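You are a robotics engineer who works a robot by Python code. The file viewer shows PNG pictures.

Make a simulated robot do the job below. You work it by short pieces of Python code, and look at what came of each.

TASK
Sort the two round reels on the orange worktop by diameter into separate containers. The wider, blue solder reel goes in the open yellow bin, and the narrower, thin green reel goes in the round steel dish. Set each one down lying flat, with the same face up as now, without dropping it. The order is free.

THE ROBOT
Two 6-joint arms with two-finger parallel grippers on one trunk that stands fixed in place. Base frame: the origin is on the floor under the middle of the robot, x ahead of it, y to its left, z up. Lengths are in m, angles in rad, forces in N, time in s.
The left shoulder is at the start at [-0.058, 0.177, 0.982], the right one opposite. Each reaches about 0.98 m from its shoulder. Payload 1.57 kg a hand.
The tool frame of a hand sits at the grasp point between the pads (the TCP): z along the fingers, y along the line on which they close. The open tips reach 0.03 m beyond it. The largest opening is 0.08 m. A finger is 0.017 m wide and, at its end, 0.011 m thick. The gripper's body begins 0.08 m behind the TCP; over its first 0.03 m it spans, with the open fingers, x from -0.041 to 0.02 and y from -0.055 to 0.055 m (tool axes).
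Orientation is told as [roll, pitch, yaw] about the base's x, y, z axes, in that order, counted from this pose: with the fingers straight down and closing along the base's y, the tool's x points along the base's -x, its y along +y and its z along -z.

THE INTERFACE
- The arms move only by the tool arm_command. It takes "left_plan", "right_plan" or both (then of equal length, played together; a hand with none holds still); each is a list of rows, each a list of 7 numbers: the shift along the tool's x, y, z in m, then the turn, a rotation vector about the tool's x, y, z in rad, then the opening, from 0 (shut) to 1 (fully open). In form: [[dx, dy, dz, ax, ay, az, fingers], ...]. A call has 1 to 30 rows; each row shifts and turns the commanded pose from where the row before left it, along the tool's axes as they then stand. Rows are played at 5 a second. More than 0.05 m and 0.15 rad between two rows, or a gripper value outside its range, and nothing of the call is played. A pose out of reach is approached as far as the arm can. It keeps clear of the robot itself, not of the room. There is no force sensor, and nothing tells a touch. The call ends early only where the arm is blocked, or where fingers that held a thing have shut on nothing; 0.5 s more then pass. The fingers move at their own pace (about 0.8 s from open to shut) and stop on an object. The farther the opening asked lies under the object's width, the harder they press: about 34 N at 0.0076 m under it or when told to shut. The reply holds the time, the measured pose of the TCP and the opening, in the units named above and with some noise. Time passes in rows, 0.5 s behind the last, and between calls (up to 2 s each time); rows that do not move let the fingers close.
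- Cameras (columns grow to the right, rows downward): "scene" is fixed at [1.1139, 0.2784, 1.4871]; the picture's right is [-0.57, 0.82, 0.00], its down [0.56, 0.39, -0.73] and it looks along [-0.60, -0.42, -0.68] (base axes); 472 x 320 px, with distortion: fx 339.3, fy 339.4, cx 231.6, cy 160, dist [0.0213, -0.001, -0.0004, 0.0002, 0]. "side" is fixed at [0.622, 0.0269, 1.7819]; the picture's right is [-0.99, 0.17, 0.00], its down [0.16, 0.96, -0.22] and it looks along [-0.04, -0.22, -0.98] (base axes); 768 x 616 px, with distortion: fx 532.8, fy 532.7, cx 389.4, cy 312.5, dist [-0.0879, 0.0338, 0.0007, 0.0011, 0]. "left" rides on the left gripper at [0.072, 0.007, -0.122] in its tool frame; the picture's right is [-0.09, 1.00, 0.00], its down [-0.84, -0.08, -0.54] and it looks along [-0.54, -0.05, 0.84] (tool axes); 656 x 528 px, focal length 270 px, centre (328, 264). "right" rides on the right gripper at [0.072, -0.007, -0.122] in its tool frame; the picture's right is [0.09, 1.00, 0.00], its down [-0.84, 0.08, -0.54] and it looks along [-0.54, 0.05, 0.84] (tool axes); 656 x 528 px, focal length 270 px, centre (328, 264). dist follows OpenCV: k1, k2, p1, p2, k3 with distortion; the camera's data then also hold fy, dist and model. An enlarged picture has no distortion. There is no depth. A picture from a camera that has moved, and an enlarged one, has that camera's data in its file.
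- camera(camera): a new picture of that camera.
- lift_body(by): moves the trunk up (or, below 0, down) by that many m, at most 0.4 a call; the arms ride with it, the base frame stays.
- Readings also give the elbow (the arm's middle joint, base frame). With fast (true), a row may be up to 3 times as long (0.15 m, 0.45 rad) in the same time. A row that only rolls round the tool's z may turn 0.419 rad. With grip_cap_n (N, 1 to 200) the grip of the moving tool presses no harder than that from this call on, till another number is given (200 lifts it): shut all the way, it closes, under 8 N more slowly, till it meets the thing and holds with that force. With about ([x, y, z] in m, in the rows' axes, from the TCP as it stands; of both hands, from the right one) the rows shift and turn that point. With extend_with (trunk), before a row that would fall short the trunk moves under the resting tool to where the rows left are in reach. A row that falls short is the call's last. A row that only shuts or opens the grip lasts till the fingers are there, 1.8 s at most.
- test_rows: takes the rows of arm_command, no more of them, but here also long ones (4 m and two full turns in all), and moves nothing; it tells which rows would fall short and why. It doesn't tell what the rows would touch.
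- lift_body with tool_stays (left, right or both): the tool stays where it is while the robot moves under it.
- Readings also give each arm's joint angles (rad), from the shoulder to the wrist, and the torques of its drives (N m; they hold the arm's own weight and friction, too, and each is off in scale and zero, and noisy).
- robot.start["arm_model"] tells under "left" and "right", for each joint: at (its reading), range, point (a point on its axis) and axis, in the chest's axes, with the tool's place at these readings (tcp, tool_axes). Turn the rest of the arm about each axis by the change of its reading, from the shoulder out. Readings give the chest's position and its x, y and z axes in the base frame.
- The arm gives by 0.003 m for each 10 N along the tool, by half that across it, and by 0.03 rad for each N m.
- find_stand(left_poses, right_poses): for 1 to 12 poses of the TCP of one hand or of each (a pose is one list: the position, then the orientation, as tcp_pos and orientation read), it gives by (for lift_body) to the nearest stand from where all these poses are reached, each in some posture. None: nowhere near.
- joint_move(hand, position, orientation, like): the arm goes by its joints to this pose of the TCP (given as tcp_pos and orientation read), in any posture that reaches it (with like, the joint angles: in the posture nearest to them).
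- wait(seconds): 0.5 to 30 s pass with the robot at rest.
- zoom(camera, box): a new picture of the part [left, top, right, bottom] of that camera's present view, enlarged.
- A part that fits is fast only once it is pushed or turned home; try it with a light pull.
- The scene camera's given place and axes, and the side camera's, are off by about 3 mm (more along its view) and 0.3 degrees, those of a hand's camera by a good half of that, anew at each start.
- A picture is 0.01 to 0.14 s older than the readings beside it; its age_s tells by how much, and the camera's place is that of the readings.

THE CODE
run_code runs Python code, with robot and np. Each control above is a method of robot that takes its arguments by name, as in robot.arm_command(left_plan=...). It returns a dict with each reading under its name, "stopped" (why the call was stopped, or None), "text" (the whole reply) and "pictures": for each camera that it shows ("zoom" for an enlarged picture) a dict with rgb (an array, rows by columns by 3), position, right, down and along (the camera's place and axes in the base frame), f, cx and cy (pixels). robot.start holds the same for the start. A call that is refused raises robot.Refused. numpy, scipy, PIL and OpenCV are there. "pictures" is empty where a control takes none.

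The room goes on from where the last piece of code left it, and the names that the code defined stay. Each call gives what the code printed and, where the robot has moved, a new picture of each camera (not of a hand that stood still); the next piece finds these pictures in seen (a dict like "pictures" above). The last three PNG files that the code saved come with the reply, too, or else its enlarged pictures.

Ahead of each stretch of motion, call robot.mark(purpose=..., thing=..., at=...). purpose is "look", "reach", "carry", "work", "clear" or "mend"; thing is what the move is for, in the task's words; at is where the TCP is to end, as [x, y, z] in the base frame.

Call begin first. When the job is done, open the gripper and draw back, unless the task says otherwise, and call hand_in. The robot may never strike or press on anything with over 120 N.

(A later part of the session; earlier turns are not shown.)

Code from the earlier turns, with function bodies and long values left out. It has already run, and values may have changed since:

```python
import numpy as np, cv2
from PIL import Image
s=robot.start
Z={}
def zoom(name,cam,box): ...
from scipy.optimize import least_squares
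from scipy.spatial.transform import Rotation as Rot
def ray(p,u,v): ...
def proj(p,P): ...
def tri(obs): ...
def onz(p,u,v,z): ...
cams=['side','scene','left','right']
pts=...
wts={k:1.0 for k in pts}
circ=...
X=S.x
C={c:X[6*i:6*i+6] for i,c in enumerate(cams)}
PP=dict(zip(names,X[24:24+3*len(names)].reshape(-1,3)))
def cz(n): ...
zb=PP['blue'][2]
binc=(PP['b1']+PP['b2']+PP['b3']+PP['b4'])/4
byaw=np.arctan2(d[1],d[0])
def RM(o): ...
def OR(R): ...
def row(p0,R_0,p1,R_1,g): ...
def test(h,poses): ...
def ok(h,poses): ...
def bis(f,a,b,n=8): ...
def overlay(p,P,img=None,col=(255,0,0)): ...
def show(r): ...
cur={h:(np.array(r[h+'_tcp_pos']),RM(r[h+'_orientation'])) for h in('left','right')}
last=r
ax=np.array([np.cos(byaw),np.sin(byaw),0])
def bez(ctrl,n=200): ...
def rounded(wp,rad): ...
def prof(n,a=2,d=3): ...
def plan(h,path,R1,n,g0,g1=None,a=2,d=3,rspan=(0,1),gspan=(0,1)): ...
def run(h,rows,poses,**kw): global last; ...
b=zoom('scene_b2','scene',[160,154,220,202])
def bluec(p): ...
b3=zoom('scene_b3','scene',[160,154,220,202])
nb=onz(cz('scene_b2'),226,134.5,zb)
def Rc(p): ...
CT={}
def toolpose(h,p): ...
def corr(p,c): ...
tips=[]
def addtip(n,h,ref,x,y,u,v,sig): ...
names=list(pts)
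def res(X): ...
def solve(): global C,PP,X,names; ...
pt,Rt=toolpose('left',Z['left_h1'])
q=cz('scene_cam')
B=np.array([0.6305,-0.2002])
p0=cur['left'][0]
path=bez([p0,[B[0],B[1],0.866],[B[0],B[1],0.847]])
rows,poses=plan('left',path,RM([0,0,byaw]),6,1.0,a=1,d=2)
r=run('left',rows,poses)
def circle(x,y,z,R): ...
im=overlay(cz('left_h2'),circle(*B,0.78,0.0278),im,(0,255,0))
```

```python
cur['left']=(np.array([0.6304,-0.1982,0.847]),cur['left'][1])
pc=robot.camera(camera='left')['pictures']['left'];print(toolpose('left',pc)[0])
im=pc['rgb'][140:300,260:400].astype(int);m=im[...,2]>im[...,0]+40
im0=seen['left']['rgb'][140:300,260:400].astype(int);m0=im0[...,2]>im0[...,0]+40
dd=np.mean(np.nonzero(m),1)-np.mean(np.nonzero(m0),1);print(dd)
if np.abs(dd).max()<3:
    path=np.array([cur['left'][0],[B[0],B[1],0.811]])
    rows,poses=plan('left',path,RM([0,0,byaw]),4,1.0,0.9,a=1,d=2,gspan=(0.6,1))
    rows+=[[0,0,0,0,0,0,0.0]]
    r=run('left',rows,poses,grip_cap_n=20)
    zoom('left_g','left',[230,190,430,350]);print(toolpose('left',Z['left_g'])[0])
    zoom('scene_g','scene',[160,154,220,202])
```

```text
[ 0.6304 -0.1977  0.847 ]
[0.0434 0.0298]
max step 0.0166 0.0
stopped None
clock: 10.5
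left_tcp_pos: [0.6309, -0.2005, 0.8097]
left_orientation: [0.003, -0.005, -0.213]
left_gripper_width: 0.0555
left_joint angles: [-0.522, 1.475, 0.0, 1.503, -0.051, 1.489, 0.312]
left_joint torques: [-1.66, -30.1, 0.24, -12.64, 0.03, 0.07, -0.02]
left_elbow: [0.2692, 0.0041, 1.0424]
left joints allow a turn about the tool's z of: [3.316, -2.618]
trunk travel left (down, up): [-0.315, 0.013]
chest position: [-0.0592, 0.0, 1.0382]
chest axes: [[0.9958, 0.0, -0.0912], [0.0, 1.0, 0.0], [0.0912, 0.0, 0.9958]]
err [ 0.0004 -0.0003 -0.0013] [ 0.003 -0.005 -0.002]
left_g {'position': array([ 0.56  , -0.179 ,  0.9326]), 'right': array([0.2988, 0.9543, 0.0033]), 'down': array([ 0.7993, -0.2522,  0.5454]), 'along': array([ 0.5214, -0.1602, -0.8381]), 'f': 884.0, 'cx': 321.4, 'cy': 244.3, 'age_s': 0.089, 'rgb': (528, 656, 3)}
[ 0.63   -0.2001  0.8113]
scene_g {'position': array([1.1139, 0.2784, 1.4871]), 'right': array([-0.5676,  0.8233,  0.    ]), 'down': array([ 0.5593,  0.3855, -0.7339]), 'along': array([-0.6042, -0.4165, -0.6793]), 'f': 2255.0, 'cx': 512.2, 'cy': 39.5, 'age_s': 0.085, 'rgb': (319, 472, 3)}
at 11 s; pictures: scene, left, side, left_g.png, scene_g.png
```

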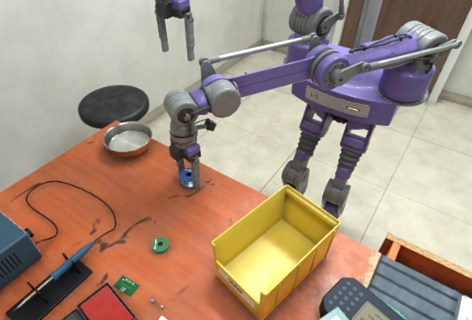

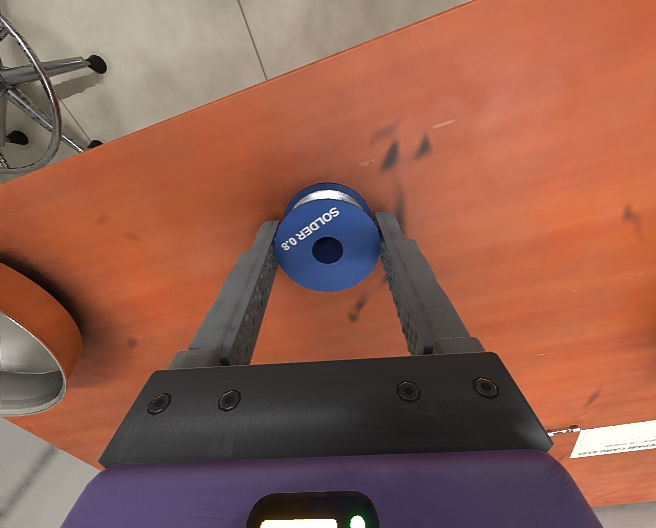

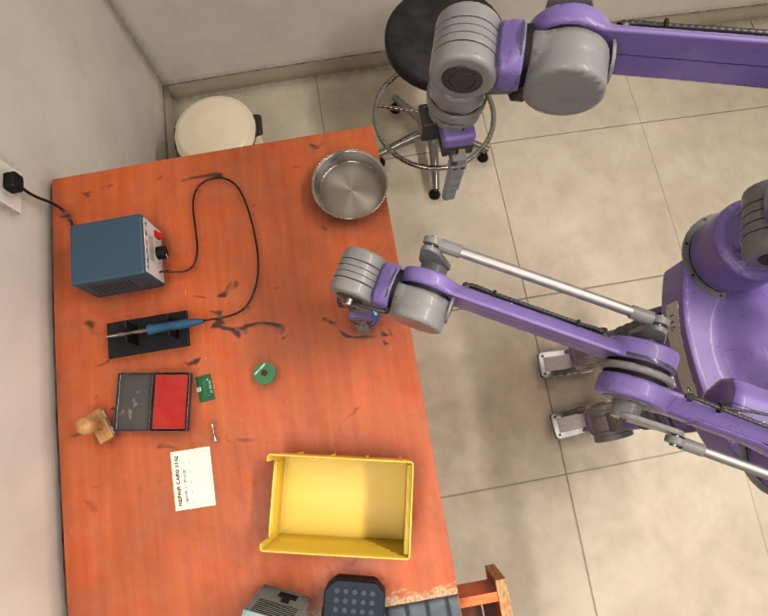

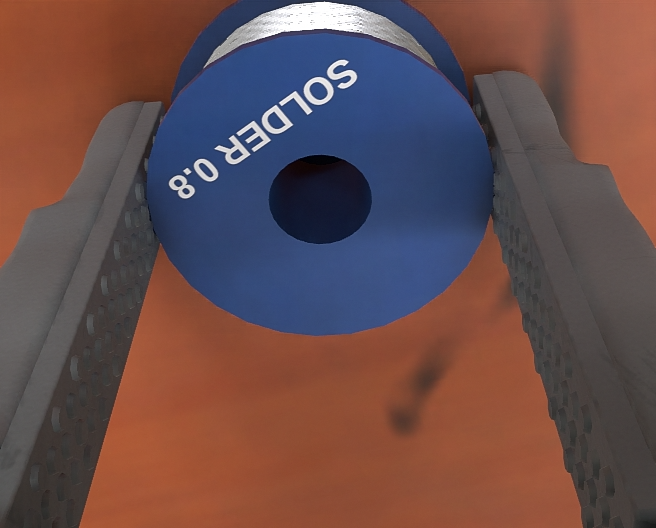

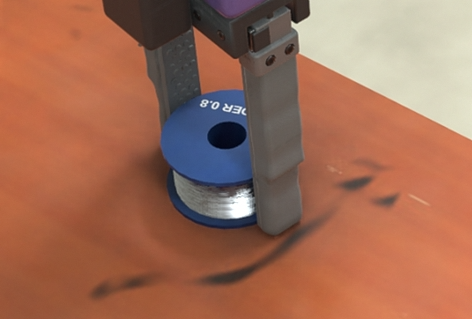

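```python
def enh(name,sig=12,gain=8):
    g=cv2.GaussianBlur(Z[name]['rgb'].astype(np.float32).mean(2),(0,0),1.2)
    e=np.clip(128+gain*(g-cv2.GaussianBlur(g,(0,0),sig)),0,255).astype(np.uint8)
    Image.fromarray(np.hstack([Z[name]['rgb'],np.dstack([e]*3)])).save(name+'.png')
zoom('side_bin3','side',[255,440,425,570]);enh('side_bin3',8,14)
zoom('scene_bin3','scene',[218,210,328,295]);enh('scene_bin3',8,14)
enh('left_bin',8,14)
```

```text
side_bin3 {'position': array([0.622 , 0.0269, 1.7819]), 'right': array([-0.986 ,  0.1665,  0.    ]), 'down': array([ 0.1624,  0.962 , -0.2194]), 'along': array([-0.0365, -0.2163, -0.9756]), 'f': 2352.2, 'cx': 608.5, 'cy': -558.0, 'age_s': 0.089, 'rgb': (614, 768, 3)}
scene_bin3 {'position': array([1.1139, 0.2784, 1.4871]), 'right': array([-0.5676,  0.8233,  0.    ]), 'down': array([ 0.5593,  0.3855, -0.7339]), 'along': array([-0.6042, -0.4165, -0.6793]), 'f': 1277.8, 'cx': 80.4, 'cy': -188.1, 'age_s': 0.085, 'rgb': (319, 472, 3)}
at 11 s; pictures: side_bin3.png, scene_bin3.png, left_bin.png
```

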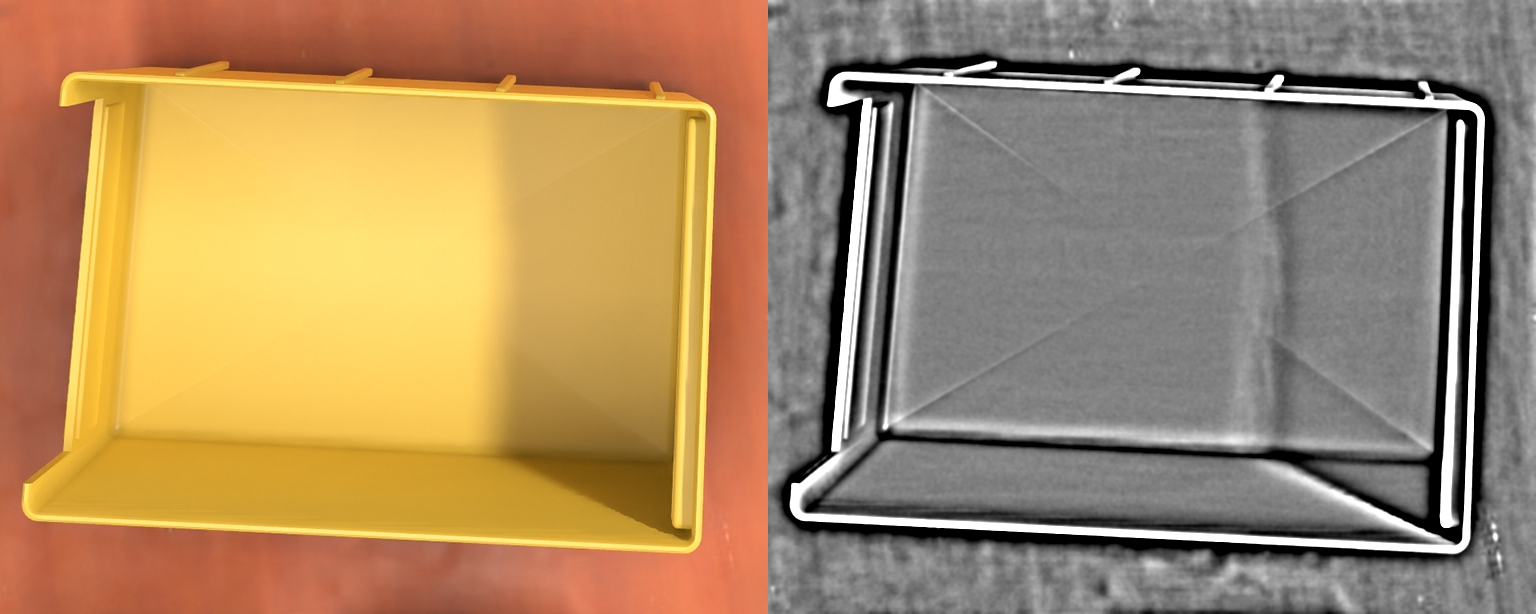

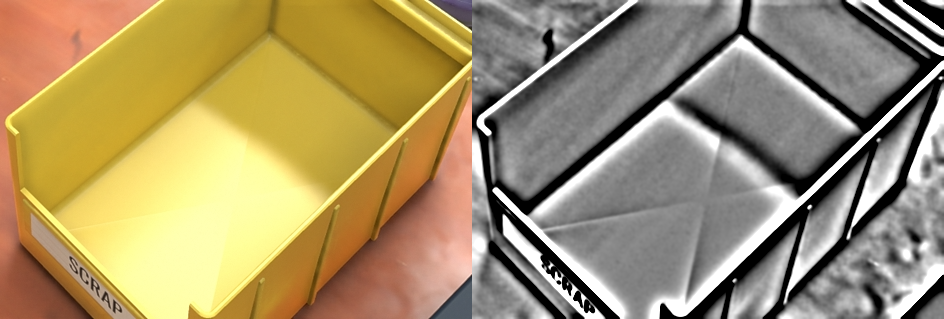

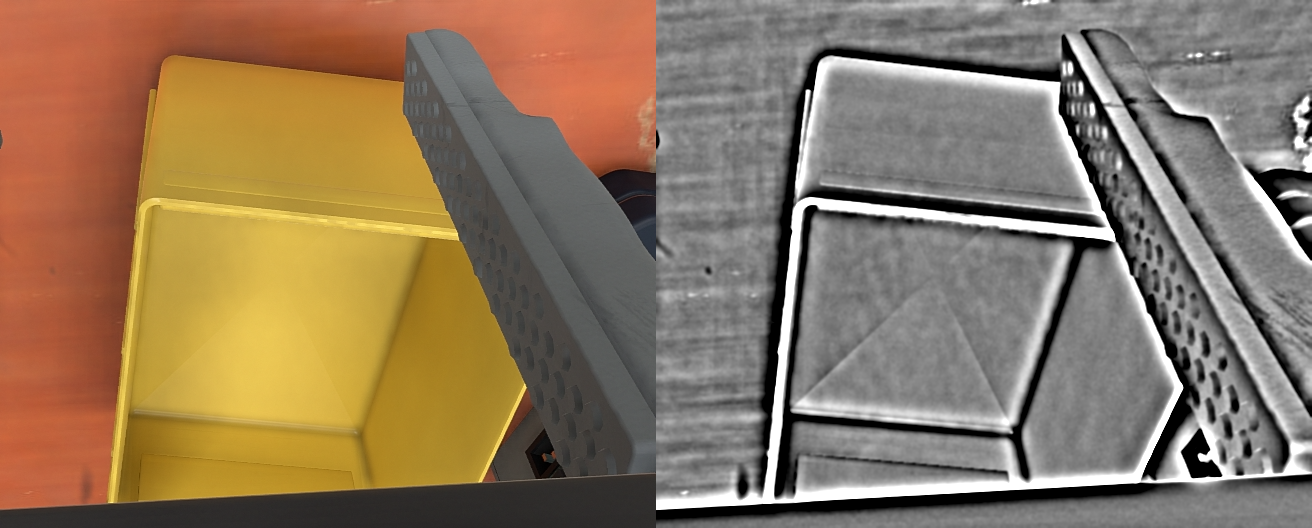

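```python
def cross(a,b,c,d):
    l1=np.cross([*a,1],[*b,1]);l2=np.cross([*c,1],[*d,1]);x=np.cross(l1,l2);return x[:2]/x[2]
c1=cross((922-768,91),(1425-768,447),(893-768,428),(1438-768,114))
c2=cross((545-472,230),(770-472,187),(739-472,55),(688-472,290))
c3=cross((800-656,402),(975-656,238),(1008-656,420),(945-656,305))
print(c1,c2,c3)
print(tri([(cz('side_bin3'),*c1),(cz('scene_bin3'),*c2),(cz('left_bin'),*c3)]))
print(tri([(cz('side_bin3'),*c1),(cz('scene_bin3'),*c2)]),tri([(cz('left_bin'),*c3),(cz('scene_bin3'),*c2)]))
q=cz('side_bin3')
binc=(PP['b1']+PP['b2']+PP['b3']+PP['b4'])/4;ay=np.array([-ax[1],ax[0],0])
for uv in[(100,82),(690,108),(60,513),(670,544),(708,150),(695,520),(686,150),(673,500)]:
    p=onz(q,*uv,0.9035)-binc;print(uv,round(p@ax,4),round(p@ay,4))
print(binc)
```

```text
[403.4678 267.5617] [235.7723 198.8924] [274.9239 279.3056]
(array([0.722 , 0.1241, 0.7862]), array([0.001 , 0.0014, 0.0021]))
(array([0.7214, 0.125 , 0.7844]), array([0.0001, 0.0001])) (array([0.7225, 0.1238, 0.7861]), array([0.0017, 0.0017]))
(100, 82) 0.103 -0.0714
(690, 108) -0.1074 -0.0719
(60, 513) 0.1035 0.0716
(670, 544) -0.1059 0.0721
(708, 150) -0.1143 -0.0579
(695, 520) -0.1142 0.0641
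(686, 150) -0.1065 -0.0575
(673, 500) -0.1064 0.058
[0.7211 0.1241 0.9034]
at 11 s; pictures: none, as the robot has not moved
```

```python
PB=binc+ax*-0.025+ay*0.0003
p0=cur['left'][0]
path=rounded([p0,[0.630,-0.198,0.885],[0.667,-0.05,0.968],[PB[0],PB[1],0.968],[PB[0],PB[1],0.945]],[(0.055,0.07),(0.07,0.06),(0.05,0.02)])
rows,poses=plan('left',path,RM([0,0,byaw]),16,0.0,a=3,d=3)
print(np.array([p for p,_ in poses]))
robot.mark(purpose='carry',thing='blue solder reel',at=[float(PB[0]),float(PB[1]),0.8145])
r=run('left',rows,poses)
if r:
    zoom('left_c','left',[230,190,430,350]);print(toolpose('left',Z['left_c'])[0])
    zoom('scene_c','scene',[200,150,360,290])
```

```text
max step 0.0339 0.0
[[ 0.6305 -0.2     0.8167]
 [ 0.6304 -0.1996  0.8317]
 [ 0.6311 -0.1953  0.8558]
 [ 0.6348 -0.1793  0.8852]
 [ 0.6408 -0.1549  0.9079]
 [ 0.6479 -0.1266  0.9251]
 [ 0.6551 -0.0975  0.941 ]
 [ 0.6621 -0.0671  0.9542]
 [ 0.6688 -0.0351  0.9633]
 [ 0.6749 -0.0021  0.9677]
 [ 0.6805  0.0314  0.968 ]
 [ 0.686   0.0649  0.968 ]
 [ 0.6916  0.0983  0.9672]
 [ 0.6954  0.1213  0.9611]
 [ 0.6967  0.1295  0.9498]
 [ 0.6968  0.1296  0.945 ]]
stopped None
clock: 14.5
left_tcp_pos: [0.6971, 0.1259, 0.9452]
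left_orientation: [0.003, -0.005, -0.213]
left_gripper_width: 0.0555
left_joint angles: [-0.072, 1.48, 0.0, 1.023, -0.01, 1.473, -0.14]
left_joint torques: [0.09, -29.17, 0.66, -11.32, 0.04, 0.05, -0.06]
left_elbow: [0.3119, 0.1509, 1.0358]
left joints allow a turn about the tool's z of: [2.793, -3.142]
trunk travel left (down, up): [-0.315, 0.013]
chest position: [-0.0603, -0.0007, 1.0376]
chest axes: [[0.9957, 0.0, -0.0927], [0.0, 1.0, 0.0], [0.0927, 0.0, 0.9957]]
err [ 0.0003 -0.0037  0.0002] [ 0.003 -0.005 -0.002]
left_c {'position': array([0.6269, 0.1485, 1.0673]), 'right': array([0.2976, 0.9547, 0.0058]), 'down': array([ 0.7987, -0.2523,  0.5463]), 'along': array([ 0.5229, -0.158 , -0.8376]), 'f': 884.0, 'cx': 321.4, 'cy': 244.3, 'age_s': 0.088, 'rgb': (528, 656, 3)}
[0.6971 0.1277 0.9461]
scene_c {'position': array([1.1139, 0.2784, 1.4871]), 'right': array([-0.5676,  0.8233,  0.    ]), 'down': array([ 0.5593,  0.3855, -0.7339]), 'along': array([-0.6042, -0.4165, -0.6793]), 'f': 775.1, 'cx': 125.8, 'cy': 22.8, 'age_s': 0.084, 'rgb': (319, 472, 3)}
at 15 s; pictures: scene, left, side, left_c.png, scene_c.png
```

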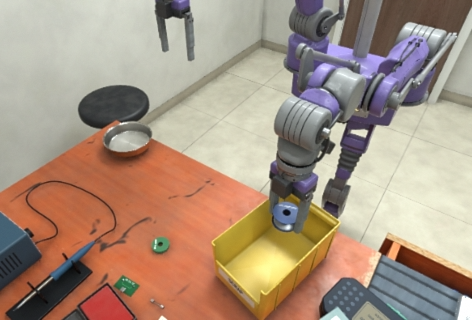

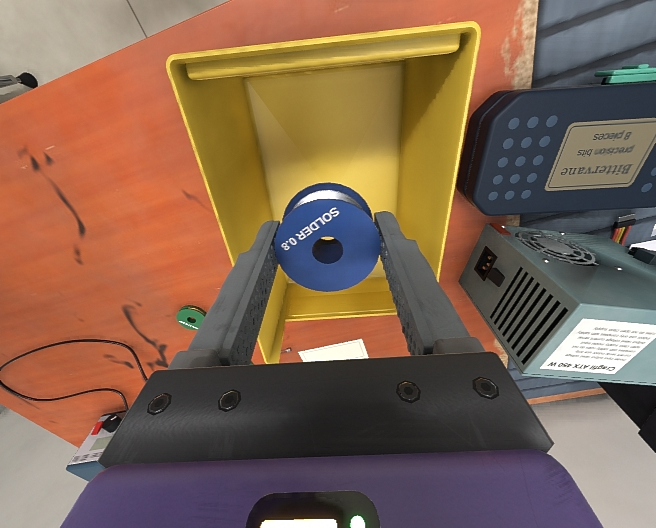

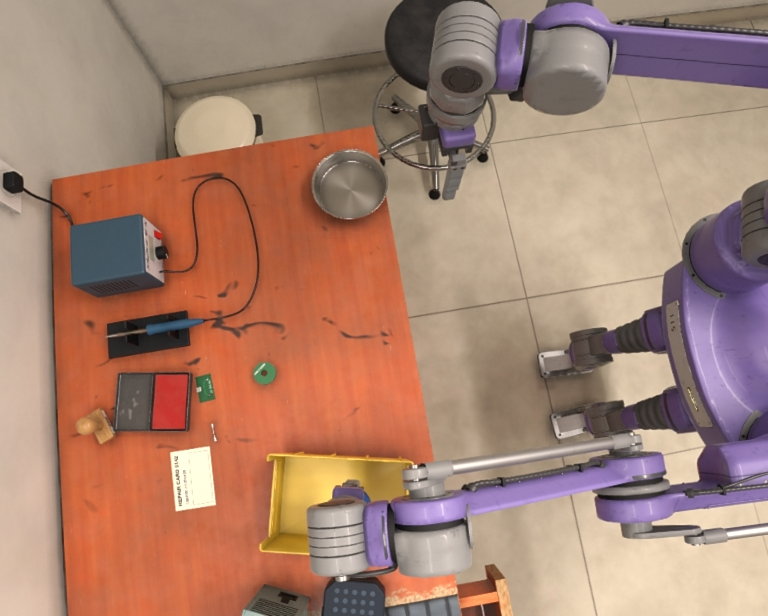

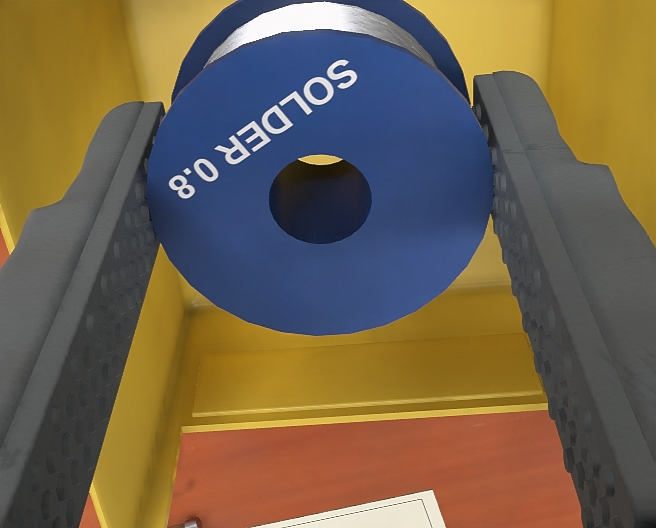

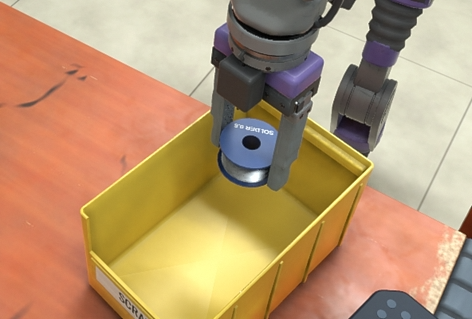

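```python
Z['left_n2']=robot.camera(camera='left')['pictures']['left'];q=cz('left_n2');pt,Rt=toolpose('left',Z['left_n2'])
ys=[(onz(q,*uv,0.9035)-pt)@ay for uv in[(187,130),(226,240),(464,130),(443,260)]];print(pt,ys)
if abs(np.mean(ys))<0.006:
    cur['left']=(np.array([0.6971,0.1282,0.9457]),cur['left'][1])
    path=np.array([cur['left'][0],[PB[0],PB[1],0.8140]])
    rows,poses=plan('left',path,RM([0,0,byaw]),9,0.0,a=1,d=5)
    print(np.array([p[2] for p,_ in poses]))
    r=run('left',rows,poses)
    if r:
        zoom('left_d','left',[230,190,430,350]);print(toolpose('left',Z['left_d'])[0])
        zoom('scene_d','scene',[235,215,325,285])
```

```text
[0.6971 0.1277 0.9461] [np.float64(-0.07073274698167631), np.float64(-0.06964193222745832), np.float64(0.0779897063074938), np.float64(0.0786867325966296)]
max step 0.0233 0.0
[0.937  0.9136 0.8903 0.867  0.8479 0.8331 0.8225 0.8161 0.814 ]
left hand would fall short: row 1, 2, 3, 4, 5, 6, 8 (row 1: joint 2 at its end (1 is at the shoulder); short by 0.009 m and 0.0 rad; another posture of the arm reaches the last pose; with extend_with the robot looks for a place from which the rows are in reach)
at 15 s; pictures: scene, side
```

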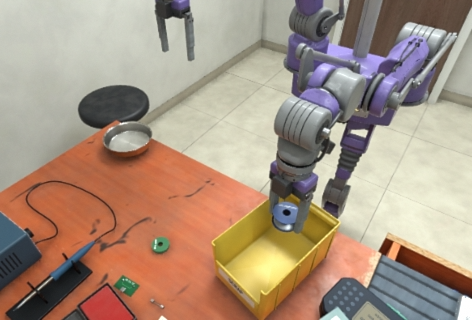

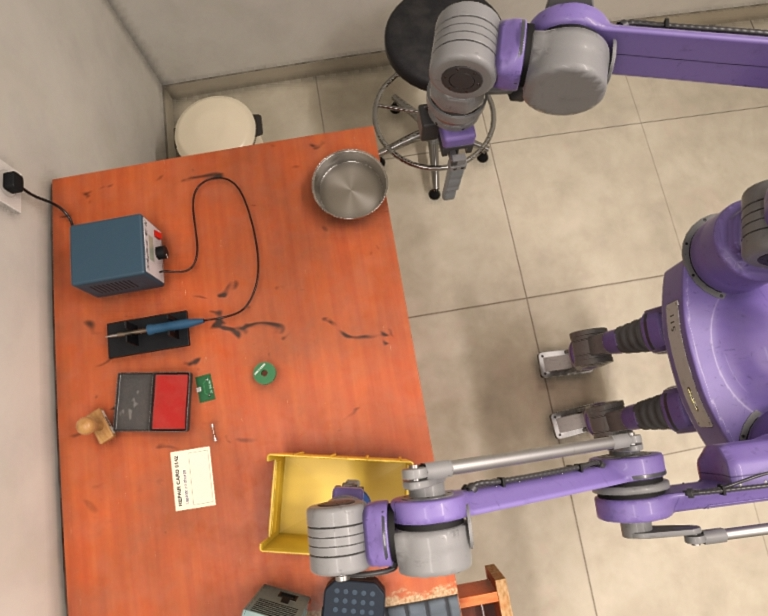

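```python
print(last['left_elbow'],last['left_joint angles'])
def arcx(z):
    a=1.023+0.0928;zz=0.3168*np.cos(a)-(0.9457-z);return 0.6971+np.sqrt(0.3168**2-zz**2)-0.3168*np.sin(a)
def midy(x): return binc[1]+(x-binc[0])*ax[1]/ax[0]+0.0003
zs=0.9457-(0.9457-0.814)*prof(9,1,5)
def arcplan(dx,dxe):
    p,R=cur['left'];rows=[];poses=[]
    for z in zs:
        w=np.clip((z-0.83)/(0.9-0.83),0,1)
        x=arcx(z)+dx*w+dxe*(1-w);q=np.array([x,midy(x),z]);rows.append(row(p,R,q,R,0.0));poses.append((q,R));p=q
    return rows,poses
for dx,dxe in[(0,0),(0.002,0),(0.003,-0.001),(0.003,-0.002),(0.003,-0.003),(0.004,0.001),(0.004,0.002),(0.004,0.003),(0.002,-0.005)]:
    rows,poses=arcplan(dx,dxe);print(dx,dxe,poses[-1][0],robot.test_rows(left_plan=rows)['text'][:170])
q=cz('left_n2')
c=np.array([binc+ax*a_+ay*b_ for a_,b_ in[(0.1143,-0.0718),(-0.1143,-0.0718),(-0.1143,0.0718),(0.1143,0.0718)]])
Image.fromarray(cv2.resize(overlay(q,c)[0:380,120:540],None,fx=2,fy=2,interpolation=cv2.INTER_CUBIC)).save('ov.png')
```

```text
[0.3119, 0.1509, 1.0358] [-0.072, 1.48, 0.0, 1.023, -0.01, 1.473, -0.14]
0 0 [0.7292 0.1227 0.814 ] every row is in reach
0.002 0 [0.7292 0.1227 0.814 ] every row is in reach
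0.003 -0.001 [0.7282 0.1229 0.814 ] every row is in reach
0.003 -0.002 [0.7272 0.1231 0.814 ] every row is in reach
0.003 -0.003 [0.7262 0.1233 0.814 ] every row is in reach
0.004 0.001 [0.7302 0.1225 0.814 ] left hand would fall short: row 7 (row 7: joint 2 at its end (1 is at the shoulder); short by 0.011 m and 0.0 rad; no clear posture reaches the last pose from here; it do
0.004 0.002 [0.7312 0.1222 0.814 ] left hand would fall short: row 6 (row 6: joint 2 at its end (1 is at the shoulder); short by 0.008 m and 0.0 rad; no clear posture reaches the last pose from here; it do
0.004 0.003 [0.7322 0.122  0.814 ] left hand would fall short: row 5 (row 5: the arm is stretched; short by 0.02 m and 0.0 rad; no clear posture reaches the last pose from here; it does with the tool turne
0.002 -0.005 [0.7242 0.1237 0.814 ] every row is in reach
at 15 s; pictures: scene, side, ov.png
```

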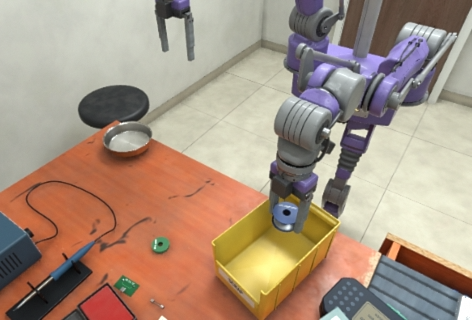

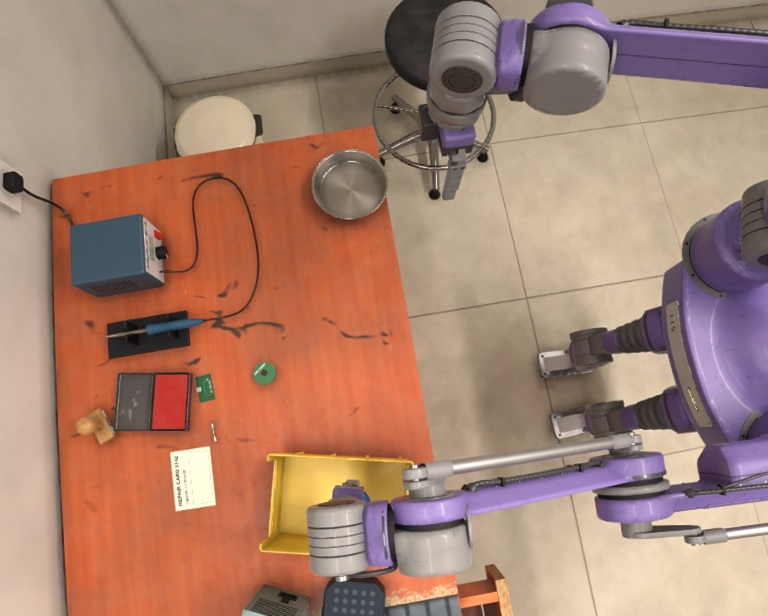

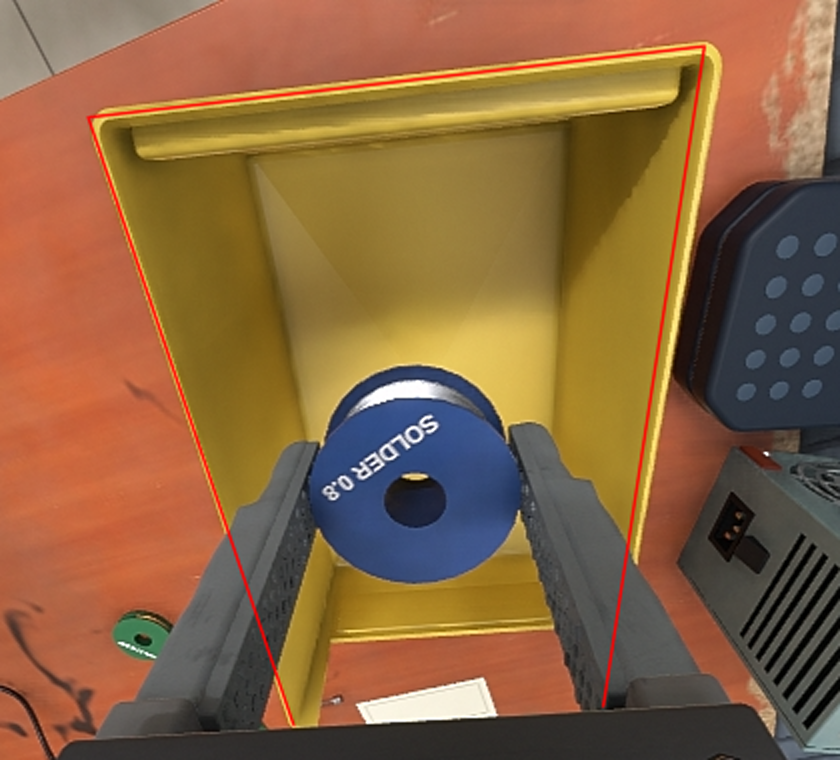

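```python
def midy(x): return binc[1]+(x-binc[0])*ax[1]/ax[0]+0.0015
rows,poses=arcplan(0.002,-0.002)
robot.mark(purpose='carry',thing='blue solder reel',at=[float(x) for x in poses[-1][0]])
r=run('left',rows,poses)
if r:
    zoom('left_d','left',[230,190,430,350]);print(toolpose('left',Z['left_d'])[0])
    zoom('scene_d','scene',[230,215,320,285])
```

```text
stopped None
clock: 17.0
left_tcp_pos: [0.7286, 0.1236, 0.8145]
left_orientation: [-0.001, 0.008, -0.211]
left_gripper_width: 0.0555
left_joint angles: [-0.072, 1.48, 0.0, 1.475, -0.009, 1.492, -0.14]
left_joint torques: [0.51, -29.08, 0.76, -11.97, -0.04, -0.03, 0.01]
left_elbow: [0.3139, 0.1527, 1.0397]
left joints allow a turn about the tool's z of: [2.793, -3.142]
trunk travel left (down, up): [-0.318, 0.01]
chest position: [-0.0561, 0.0001, 1.0405]
chest axes: [[0.9962, 0.0, -0.0872], [0.0, 1.0, 0.0], [0.0872, 0.0, 0.9962]]
err [ 0.0014 -0.0007  0.0005] [-0.001  0.008  0.   ]
left_d {'position': array([0.6615, 0.1446, 0.9374]), 'right': array([ 0.2987,  0.9543, -0.002 ]), 'down': array([ 0.8067, -0.2512,  0.535 ]), 'along': array([ 0.51  , -0.1614, -0.8449]), 'f': 884.0, 'cx': 321.4, 'cy': 244.3, 'age_s': 0.087, 'rgb': (528, 656, 3)}
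[0.7299 0.1233 0.8152]
scene_d {'position': array([1.1139, 0.2784, 1.4871]), 'right': array([-0.5676,  0.8233,  0.    ]), 'down': array([ 0.5593,  0.3855, -0.7339]), 'along': array([-0.6042, -0.4165, -0.6793]), 'f': 1551.1, 'cx': 37.9, 'cy': -251.2, 'age_s': 0.083, 'rgb': (319, 472, 3)}
at 17 s; pictures: scene, left, side, left_d.png, scene_d.png
```

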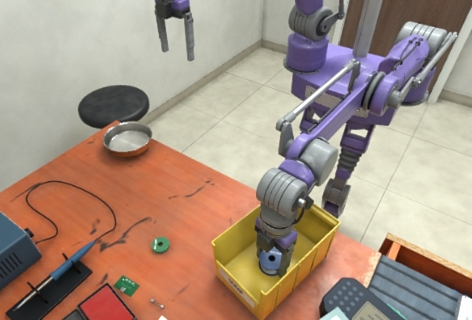

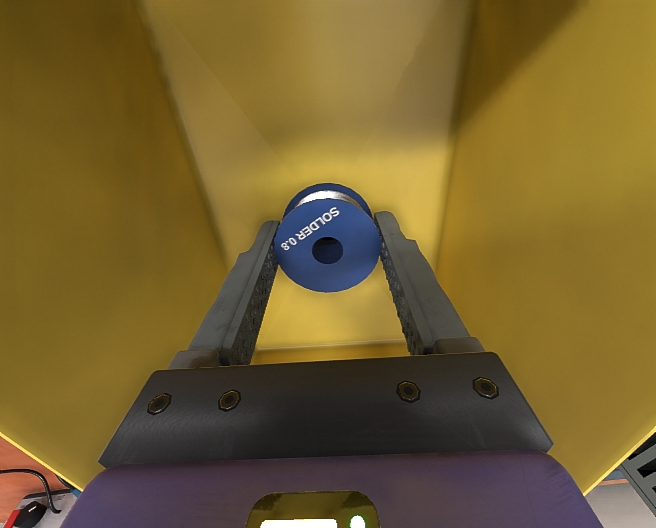

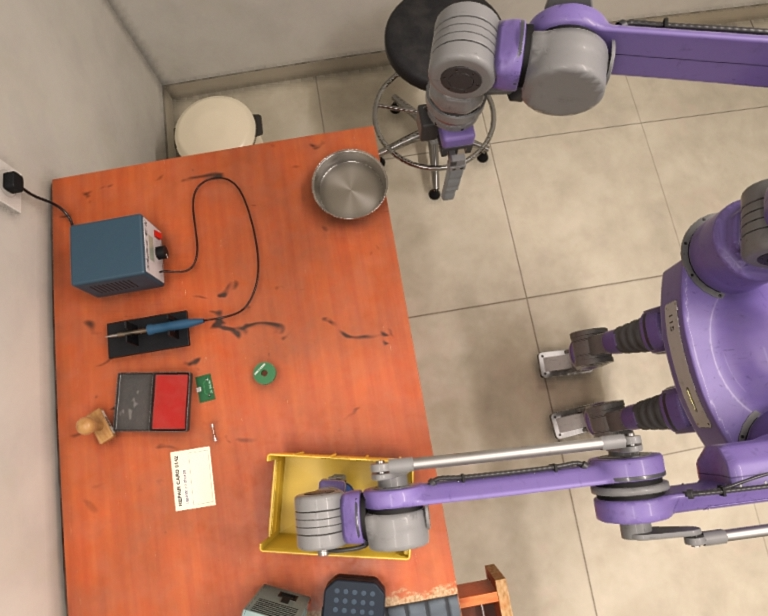

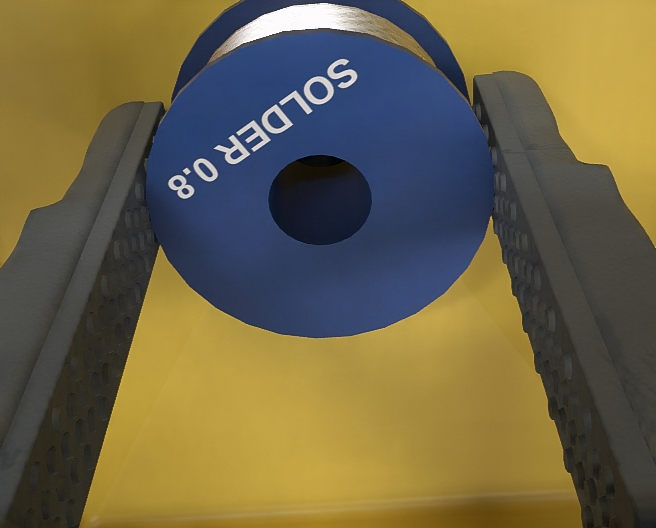

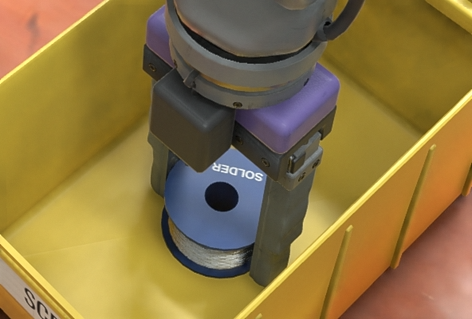

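```python
p,R=cur['left'];rows=[[0,0,0,0,0,0,0.9]];poses=[]
for u in prof(8,2,2):
    z=0.814+(1.0-0.814)*u;w=np.clip((z-0.83)/0.07,0,1)
    x=arcx(z)+0.003*w-0.002*(1-w);q=np.array([x,midy(x),z])
    rows.append(row(p,R,q,R,0.9 if z<0.95 else 1.0));poses.append((q,R));p=q
print(np.array([p for p,_ in poses]))
robot.mark(purpose='clear',thing='blue solder reel',at=[float(x) for x in poses[-1][0]])
r=run('left',rows,poses)
if r:
    zoom('scene_e','scene',[230,215,320,285])
    zoom('side_green2','side',[224,338,304,408])
    zoom('side_dish2','side',[290,135,410,235])
```

```text
[[0.727  0.1244 0.8216]
 [0.7262 0.1245 0.8419]
 [0.7231 0.1252 0.8748]
 [0.7157 0.1268 0.9078]
 [0.7025 0.1296 0.9407]
 [0.6846 0.1334 0.9736]
 [0.6713 0.1363 0.9934]
 [0.6664 0.1373 1.    ]]
stopped None
clock: 19.4
left_tcp_pos: [0.6661, 0.1382, 1.0022]
left_orientation: [0.002, -0.005, -0.211]
left_gripper_width: 0.0797
left_joint angles: [-0.058, 0.855, 0.0, 1.517, -0.005, 1.478, -0.154]
left_joint torques: [0.43, -26.22, 0.8, -12.54, 0.07, 0.08, 0.02]
left_elbow: [0.2492, 0.1615, 1.2413]
left joints allow a turn about the tool's z of: [2.793, -3.142]
trunk travel left (down, up): [-0.318, 0.01]
chest position: [-0.0573, -0.0, 1.0414]
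chest axes: [[0.9962, 0.0, -0.0867], [0.0, 1.0, 0.0], [0.0867, 0.0, 0.9962]]
err [-0.0003  0.0009  0.0022] [ 0.002 -0.005  0.   ]
scene_e {'position': array([1.1139, 0.2784, 1.4871]), 'right': array([-0.5676,  0.8233,  0.    ]), 'down': array([ 0.5593,  0.3855, -0.7339]), 'along': array([-0.6042, -0.4165, -0.6793]), 'f': 1551.1, 'cx': 37.9, 'cy': -251.2, 'age_s': 0.11, 'rgb': (319, 472, 3)}
side_green2 {'position': array([0.622 , 0.0269, 1.7819]), 'right': array([-0.986 ,  0.1665,  0.    ]), 'down': array([ 0.1624,  0.962 , -0.2194]), 'along': array([-0.0365, -0.2163, -0.9756]), 'f': 4612.4, 'cx': 1479.0, 'cy': -221.7, 'age_s': 0.081, 'rgb': (614, 768, 3)}
side_dish2 {'position': array([0.622 , 0.0269, 1.7819]), 'right': array([-0.986 ,  0.1665,  0.    ]), 'down': array([ 0.1624,  0.962 , -0.2194]), 'along': array([-0.0365, -0.2163, -0.9756]), 'f': 3200.2, 'cx': 624.4, 'cy': 1080.7, 'age_s': 0.081, 'rgb': (614, 768, 3)}
at 19 s; pictures: scene, left, side, scene_e.png, side_green2.png, side_dish2.png
```

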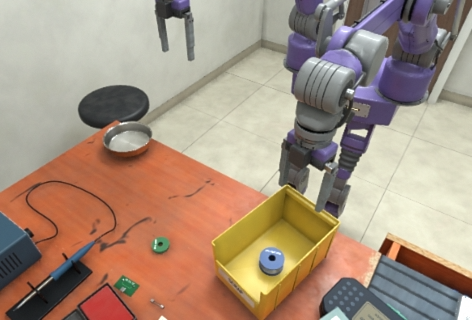

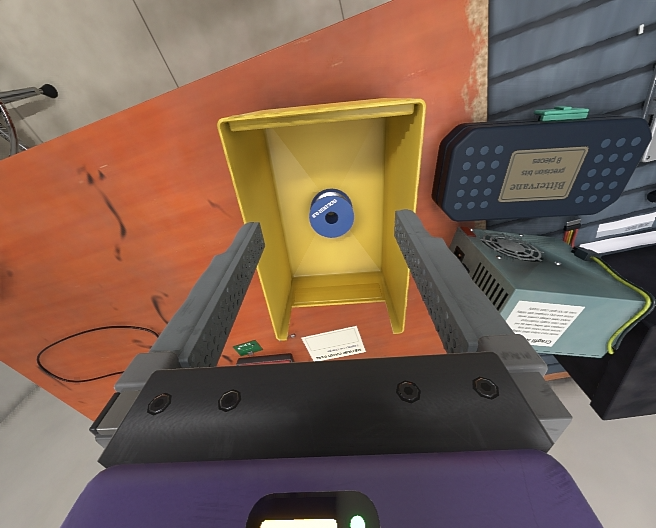

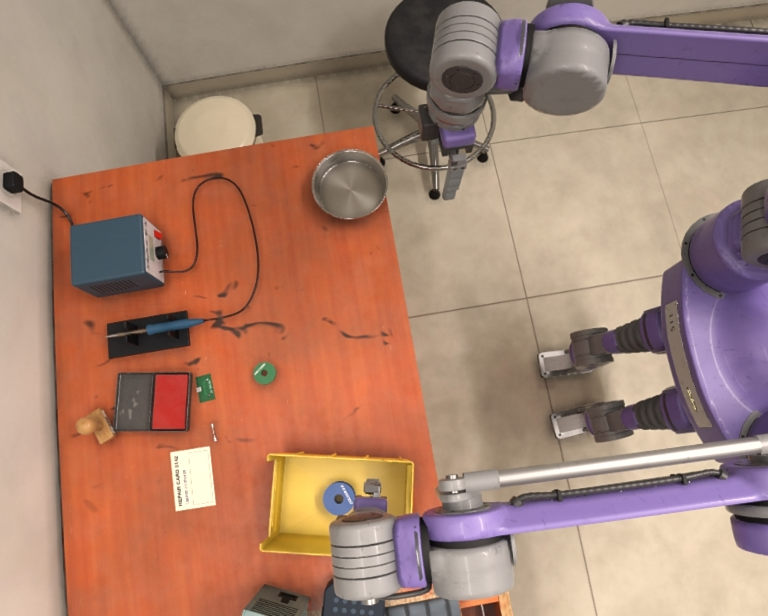

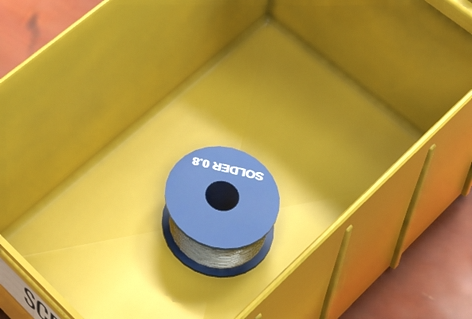

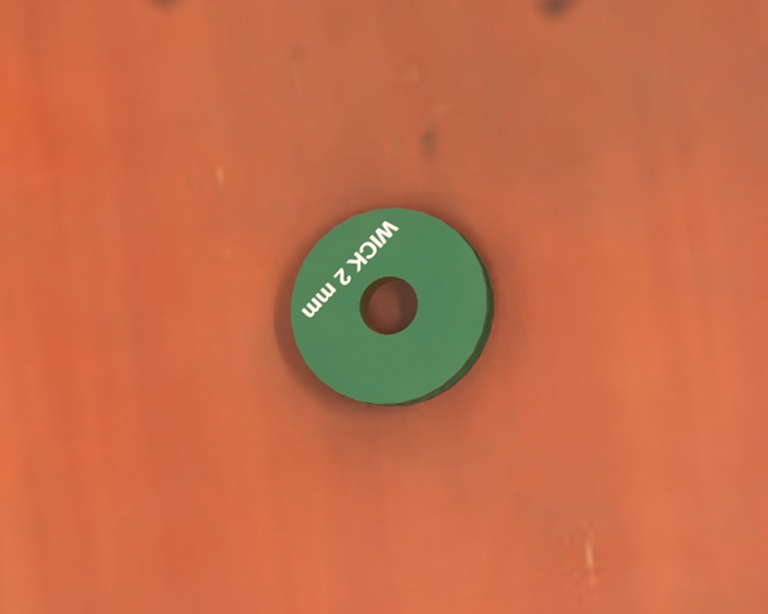

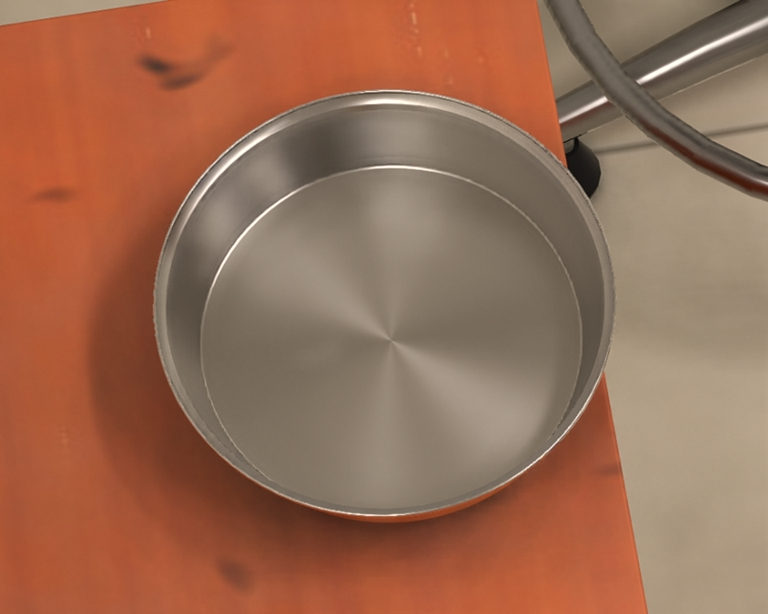

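```python
pc=robot.camera(camera='right')['pictures']['right'];pt,Rt=toolpose('right',pc);print(pt,OR(Rt),last['right_tcp_pos'])
cur['right']=(pt,RM([0,0.001,0.001]))
G=np.array([0.8333,-0.1181]);TH=0.55;RG=RM([0,-TH,0])
def gpose(xy,zfloor,gap=0.0008): return np.array([xy[0]-0.002,xy[1],zfloor+gap])-RG@np.array([0.0085,0,0.03])
pg=gpose(G,0.780);hov=pg+np.array([-0.006,0,0.024]);print(pg,hov)
path=bez([pt,[0.66,-0.21,1.03],[hov[0]-0.025,hov[1],hov[2]+0.10],hov])
rows,poses=plan('right',path,RG,15,1.0,0.85,a=2,d=3,rspan=(0,0.85))
print(np.array([p for p,_ in poses]))
robot.mark(purpose='reach',thing='thin green reel',at=[float(x) for x in pg])
r=run('right',rows,poses)
if r:
    zoom('right_h1','right',[235,140,415,290]);print(toolpose('right',Z['right_h1'])[0])
    im=overlay(cz('right_h1'),circle(*G,0.7881,0.0208));im=overlay(cz('right_h1'),circle(*G,0.78,0.0208),im,(255,255,0));Image.fromarray(im).save('right_h1.png')
    zoom('scene_gh','scene',[126,208,206,269])
    zoom('side_gh','side',[224,333,324,413])
```

```text
[ 0.4834 -0.333   1.0992] [ 0.0017 -0.0013  0.0016] [0.4827, -0.3326, 1.0981]
[ 0.8229 -0.1181  0.8108] [ 0.8169 -0.1181  0.8348]
max step 0.0407 0.053
[[ 0.4907 -0.3279  1.0963]
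 [ 0.5102 -0.3143  1.0884]
 [ 0.5416 -0.2924  1.0747]
 [ 0.5728 -0.2708  1.06  ]
 [ 0.6037 -0.2495  1.0443]
 [ 0.6341 -0.2285  1.0273]
 [ 0.6641 -0.2081  1.0088]
 [ 0.6934 -0.1884  0.9887]
 [ 0.7219 -0.1696  0.9666]
 [ 0.7492 -0.1522  0.9419]
 [ 0.7746 -0.1369  0.9141]
 [ 0.7969 -0.1249  0.8824]
 [ 0.8096 -0.1196  0.8568]
 [ 0.8153 -0.1182  0.8404]
 [ 0.8169 -0.1181  0.8348]]
stopped None
clock: 22.6
right_tcp_pos: [0.8174, -0.1187, 0.8331]
right_orientation: [0.002, -0.554, -0.005]
right_gripper_width: 0.0668
right_joint angles: [-0.08, 1.223, 0.0, 1.796, -0.063, 0.935, 0.106]
right_joint torques: [-1.47, -42.1, 0.59, -13.73, 0.14, -1.02, -0.21]
right_elbow: [0.3028, -0.1503, 1.1281]
right joints allow a turn about the tool's z of: [2.793, -2.967]
trunk travel left (down, up): [-0.318, 0.01]
chest position: [-0.057, -0.0001, 1.0414]
chest axes: [[0.9962, 0.0, -0.0869], [0.0, 1.0, 0.0001], [0.0869, -0.0001, 0.9962]]
err [ 0.0005 -0.0006 -0.0017] [ 0.002 -0.004 -0.005]
right_h1 {'position': array([ 0.6929, -0.1244,  0.8994]), 'right': array([-0.0733,  0.9961, -0.0481]), 'down': array([0.4279, 0.075 , 0.9007]), 'along': array([ 0.9009,  0.0454, -0.4318]), 'f': 948.7, 'cx': 338.6, 'cy': 436.5, 'age_s': 0.103, 'rgb': (528, 656, 3)}
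[ 0.8173 -0.1176  0.8355]
scene_gh {'position': array([1.1139, 0.2784, 1.4871]), 'right': array([-0.5676,  0.8233,  0.    ]), 'down': array([ 0.5593,  0.3855, -0.7339]), 'along': array([-0.6042, -0.4165, -0.6793]), 'f': 1777.2, 'cx': 578.9, 'cy': -251.0, 'age_s': 0.084, 'rgb': (319, 472, 3)}
side_gh {'position': array([0.622 , 0.0269, 1.7819]), 'right': array([-0.986 ,  0.1665,  0.    ]), 'down': array([ 0.1624,  0.962 , -0.2194]), 'along': array([-0.0365, -0.2163, -0.9756]), 'f': 4013.8, 'cx': 1261.4, 'cy': -153.4, 'age_s': 0.088, 'rgb': (614, 768, 3)}
at 23 s; pictures: scene, right, side, right_h1.png, scene_gh.png, side_gh.png
```

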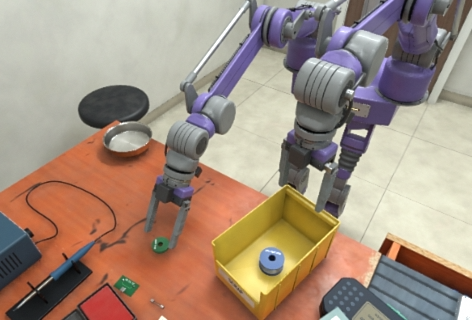

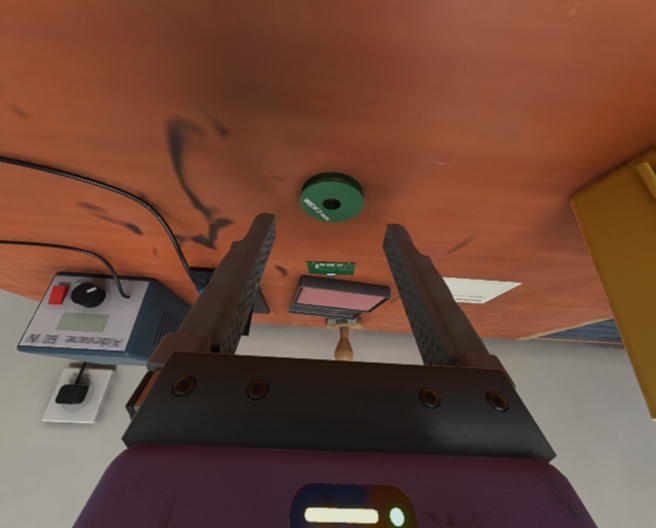

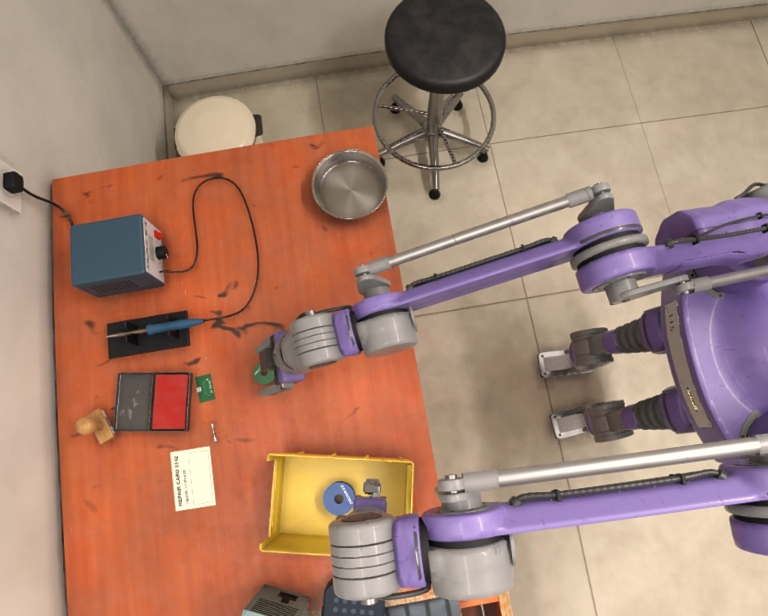

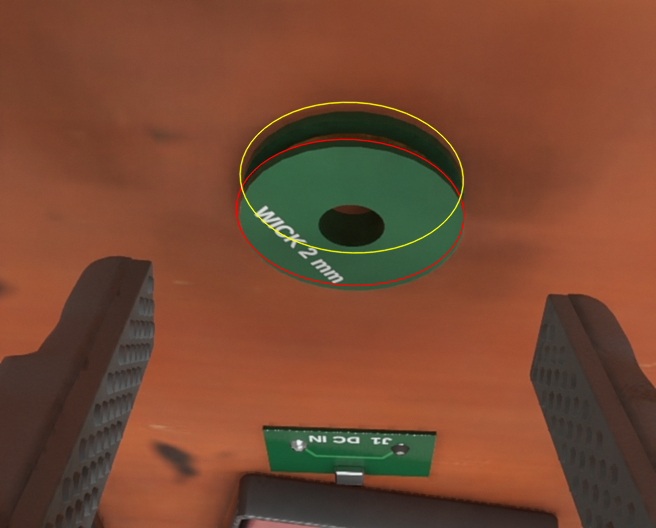

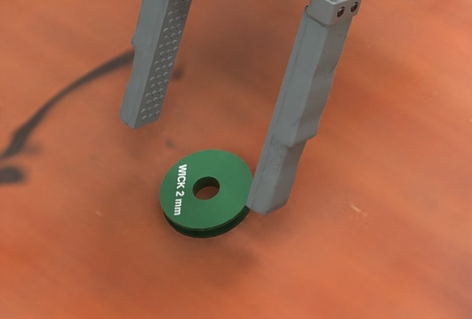

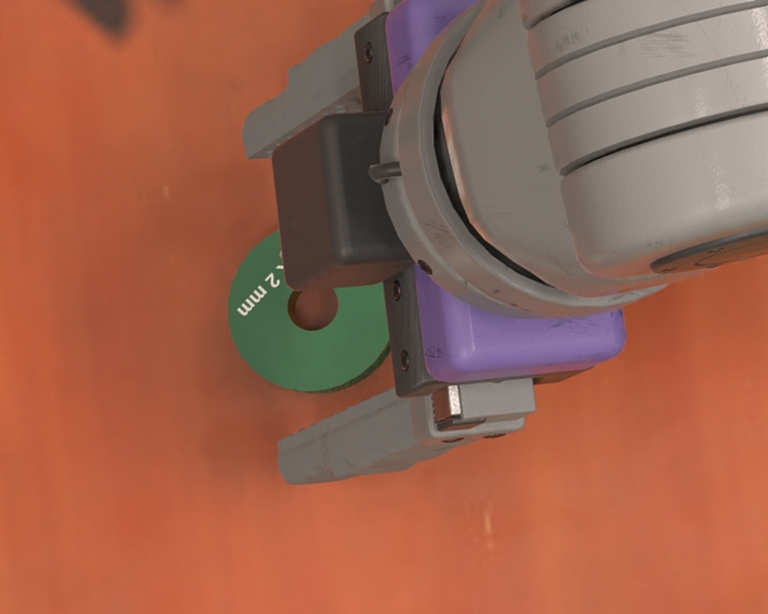

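```python
pts['green']+=[('right_h1',351.5,226),('scene_gh',206,188.5)]
pts['t4']+=[('right_h1',160,135)];pts['t5']+=[('right_h1',183,282)]
addtip('scene_gh','right','right_h1',-0.0085,-0.0334,129,129,1.5);addtip('scene_gh','right','right_h1',0.0085,-0.0334,159,121,1.5)
addtip('side_gh','right','right_h1',-0.0085,-0.0334,245,159,2);addtip('side_gh','right','right_h1',-0.0085,0.0334,277,438,2)
addtip('right_h1','right','right_h1',0.0085,-0.0334,152,261,2);addtip('right_h1','right','right_h1',-0.0085,-0.0334,155,349,2)
addtip('right_h1','right','right_h1',0.0085,0.0334,549,293,2);addtip('right_h1','right','right_h1',-0.0085,0.0334,530,376,2)
solve()
for n,Pw,u,v,sg in tips[-8:]:print(n,proj(cz(n),Pw)[0]-[u,v])
zoom('right_h2','right',[275,160,395,250])
g=PP['green'];im=overlay(cz('right_h2'),circle(*g,0.0208));im=overlay(cz('right_h2'),circle(g[0],g[1],X[-1],0.0208),im,(255,255,0));Image.fromarray(im).save('right_h2.png')
print(toolpose('right',Z['right_h2'])[0])
```

```text
{'side': array([-0.0009, -0.0012,  0.0098, -0.0016,  0.0003, -0.0017]), 'scene': array([ 0.    ,  0.0003,  0.0023, -0.0025,  0.0008, -0.0076]), 'left': array([ 0.0006, -0.0005,  0.0026, -0.0042, -0.0002, -0.0033]), 'right': array([-0.0022, -0.0008,  0.0005, -0.0043,  0.0084,  0.002 ])}
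blue [ 0.6056 -0.1064  0.8084] [0.0003 0.0003 0.0004]
green [ 0.8336 -0.1176  0.789 ] [0.0004 0.0002 0.0004]
dishc [ 0.6202 -0.4523  0.7928] [0.0006 0.0007 0.0009]
b1 [0.5942 0.0781 0.9044] [0.0004 0.0003 0.0006]
b2 [0.6244 0.2187 0.9058] [0.0007 0.0007 0.0017]
b3 [0.8178 0.03   0.9027] [0.0006 0.0005 0.0015]
b4 [0.8485 0.1714 0.9046] [0.0007 0.0006 0.001 ]
f3 [0.8152 0.0376 0.7851] [0.0016 0.0015 0.0028]
f4 [0.8409 0.1676 0.7879] [0.0016 0.0012 0.0028]
r1 [0.6105 0.072  0.7897] [0.0008 0.001  0.0017]
r2 [0.667  0.0598 0.7902] [0.0009 0.0009 0.0018]
r3 [0.7238 0.0475 0.7906] [0.001  0.0009 0.0018]
[ 0.6306 -0.1999  0.0278  0.6203 -0.4524  0.8217  0.0746  0.7929  0.0629
  0.7809] [0.0003 0.0003 0.0001 0.0004 0.0005 0.0007 0.0002 0.0008 0.0002 0.0005]
rms 0.6803255353792773 3.1721203167253784
scene_gh [4.7582 0.8423]
scene_gh [ 0.8416 -1.347 ]
side_gh [-0.2615  2.8003]
side_gh [-1.7489  0.2694]
right_h1 [ 1.4198 -1.968 ]
right_h1 [-0.2983  0.2803]
right_h1 [-1.5024 -0.8997]
right_h1 [-2.4891  2.5908]
right_h2 {'position': array([ 0.6929, -0.1244,  0.8994]), 'right': array([-0.0733,  0.9961, -0.0481]), 'down': array([0.4279, 0.075 , 0.9007]), 'along': array([ 0.9009,  0.0454, -0.4318]), 'f': 1473.3, 'cx': 289.7, 'cy': 586.5, 'age_s': 0.103, 'rgb': (528, 656, 3)}
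[ 0.8173 -0.1176  0.8355]
at 23 s; pictures: right_h2.png
```

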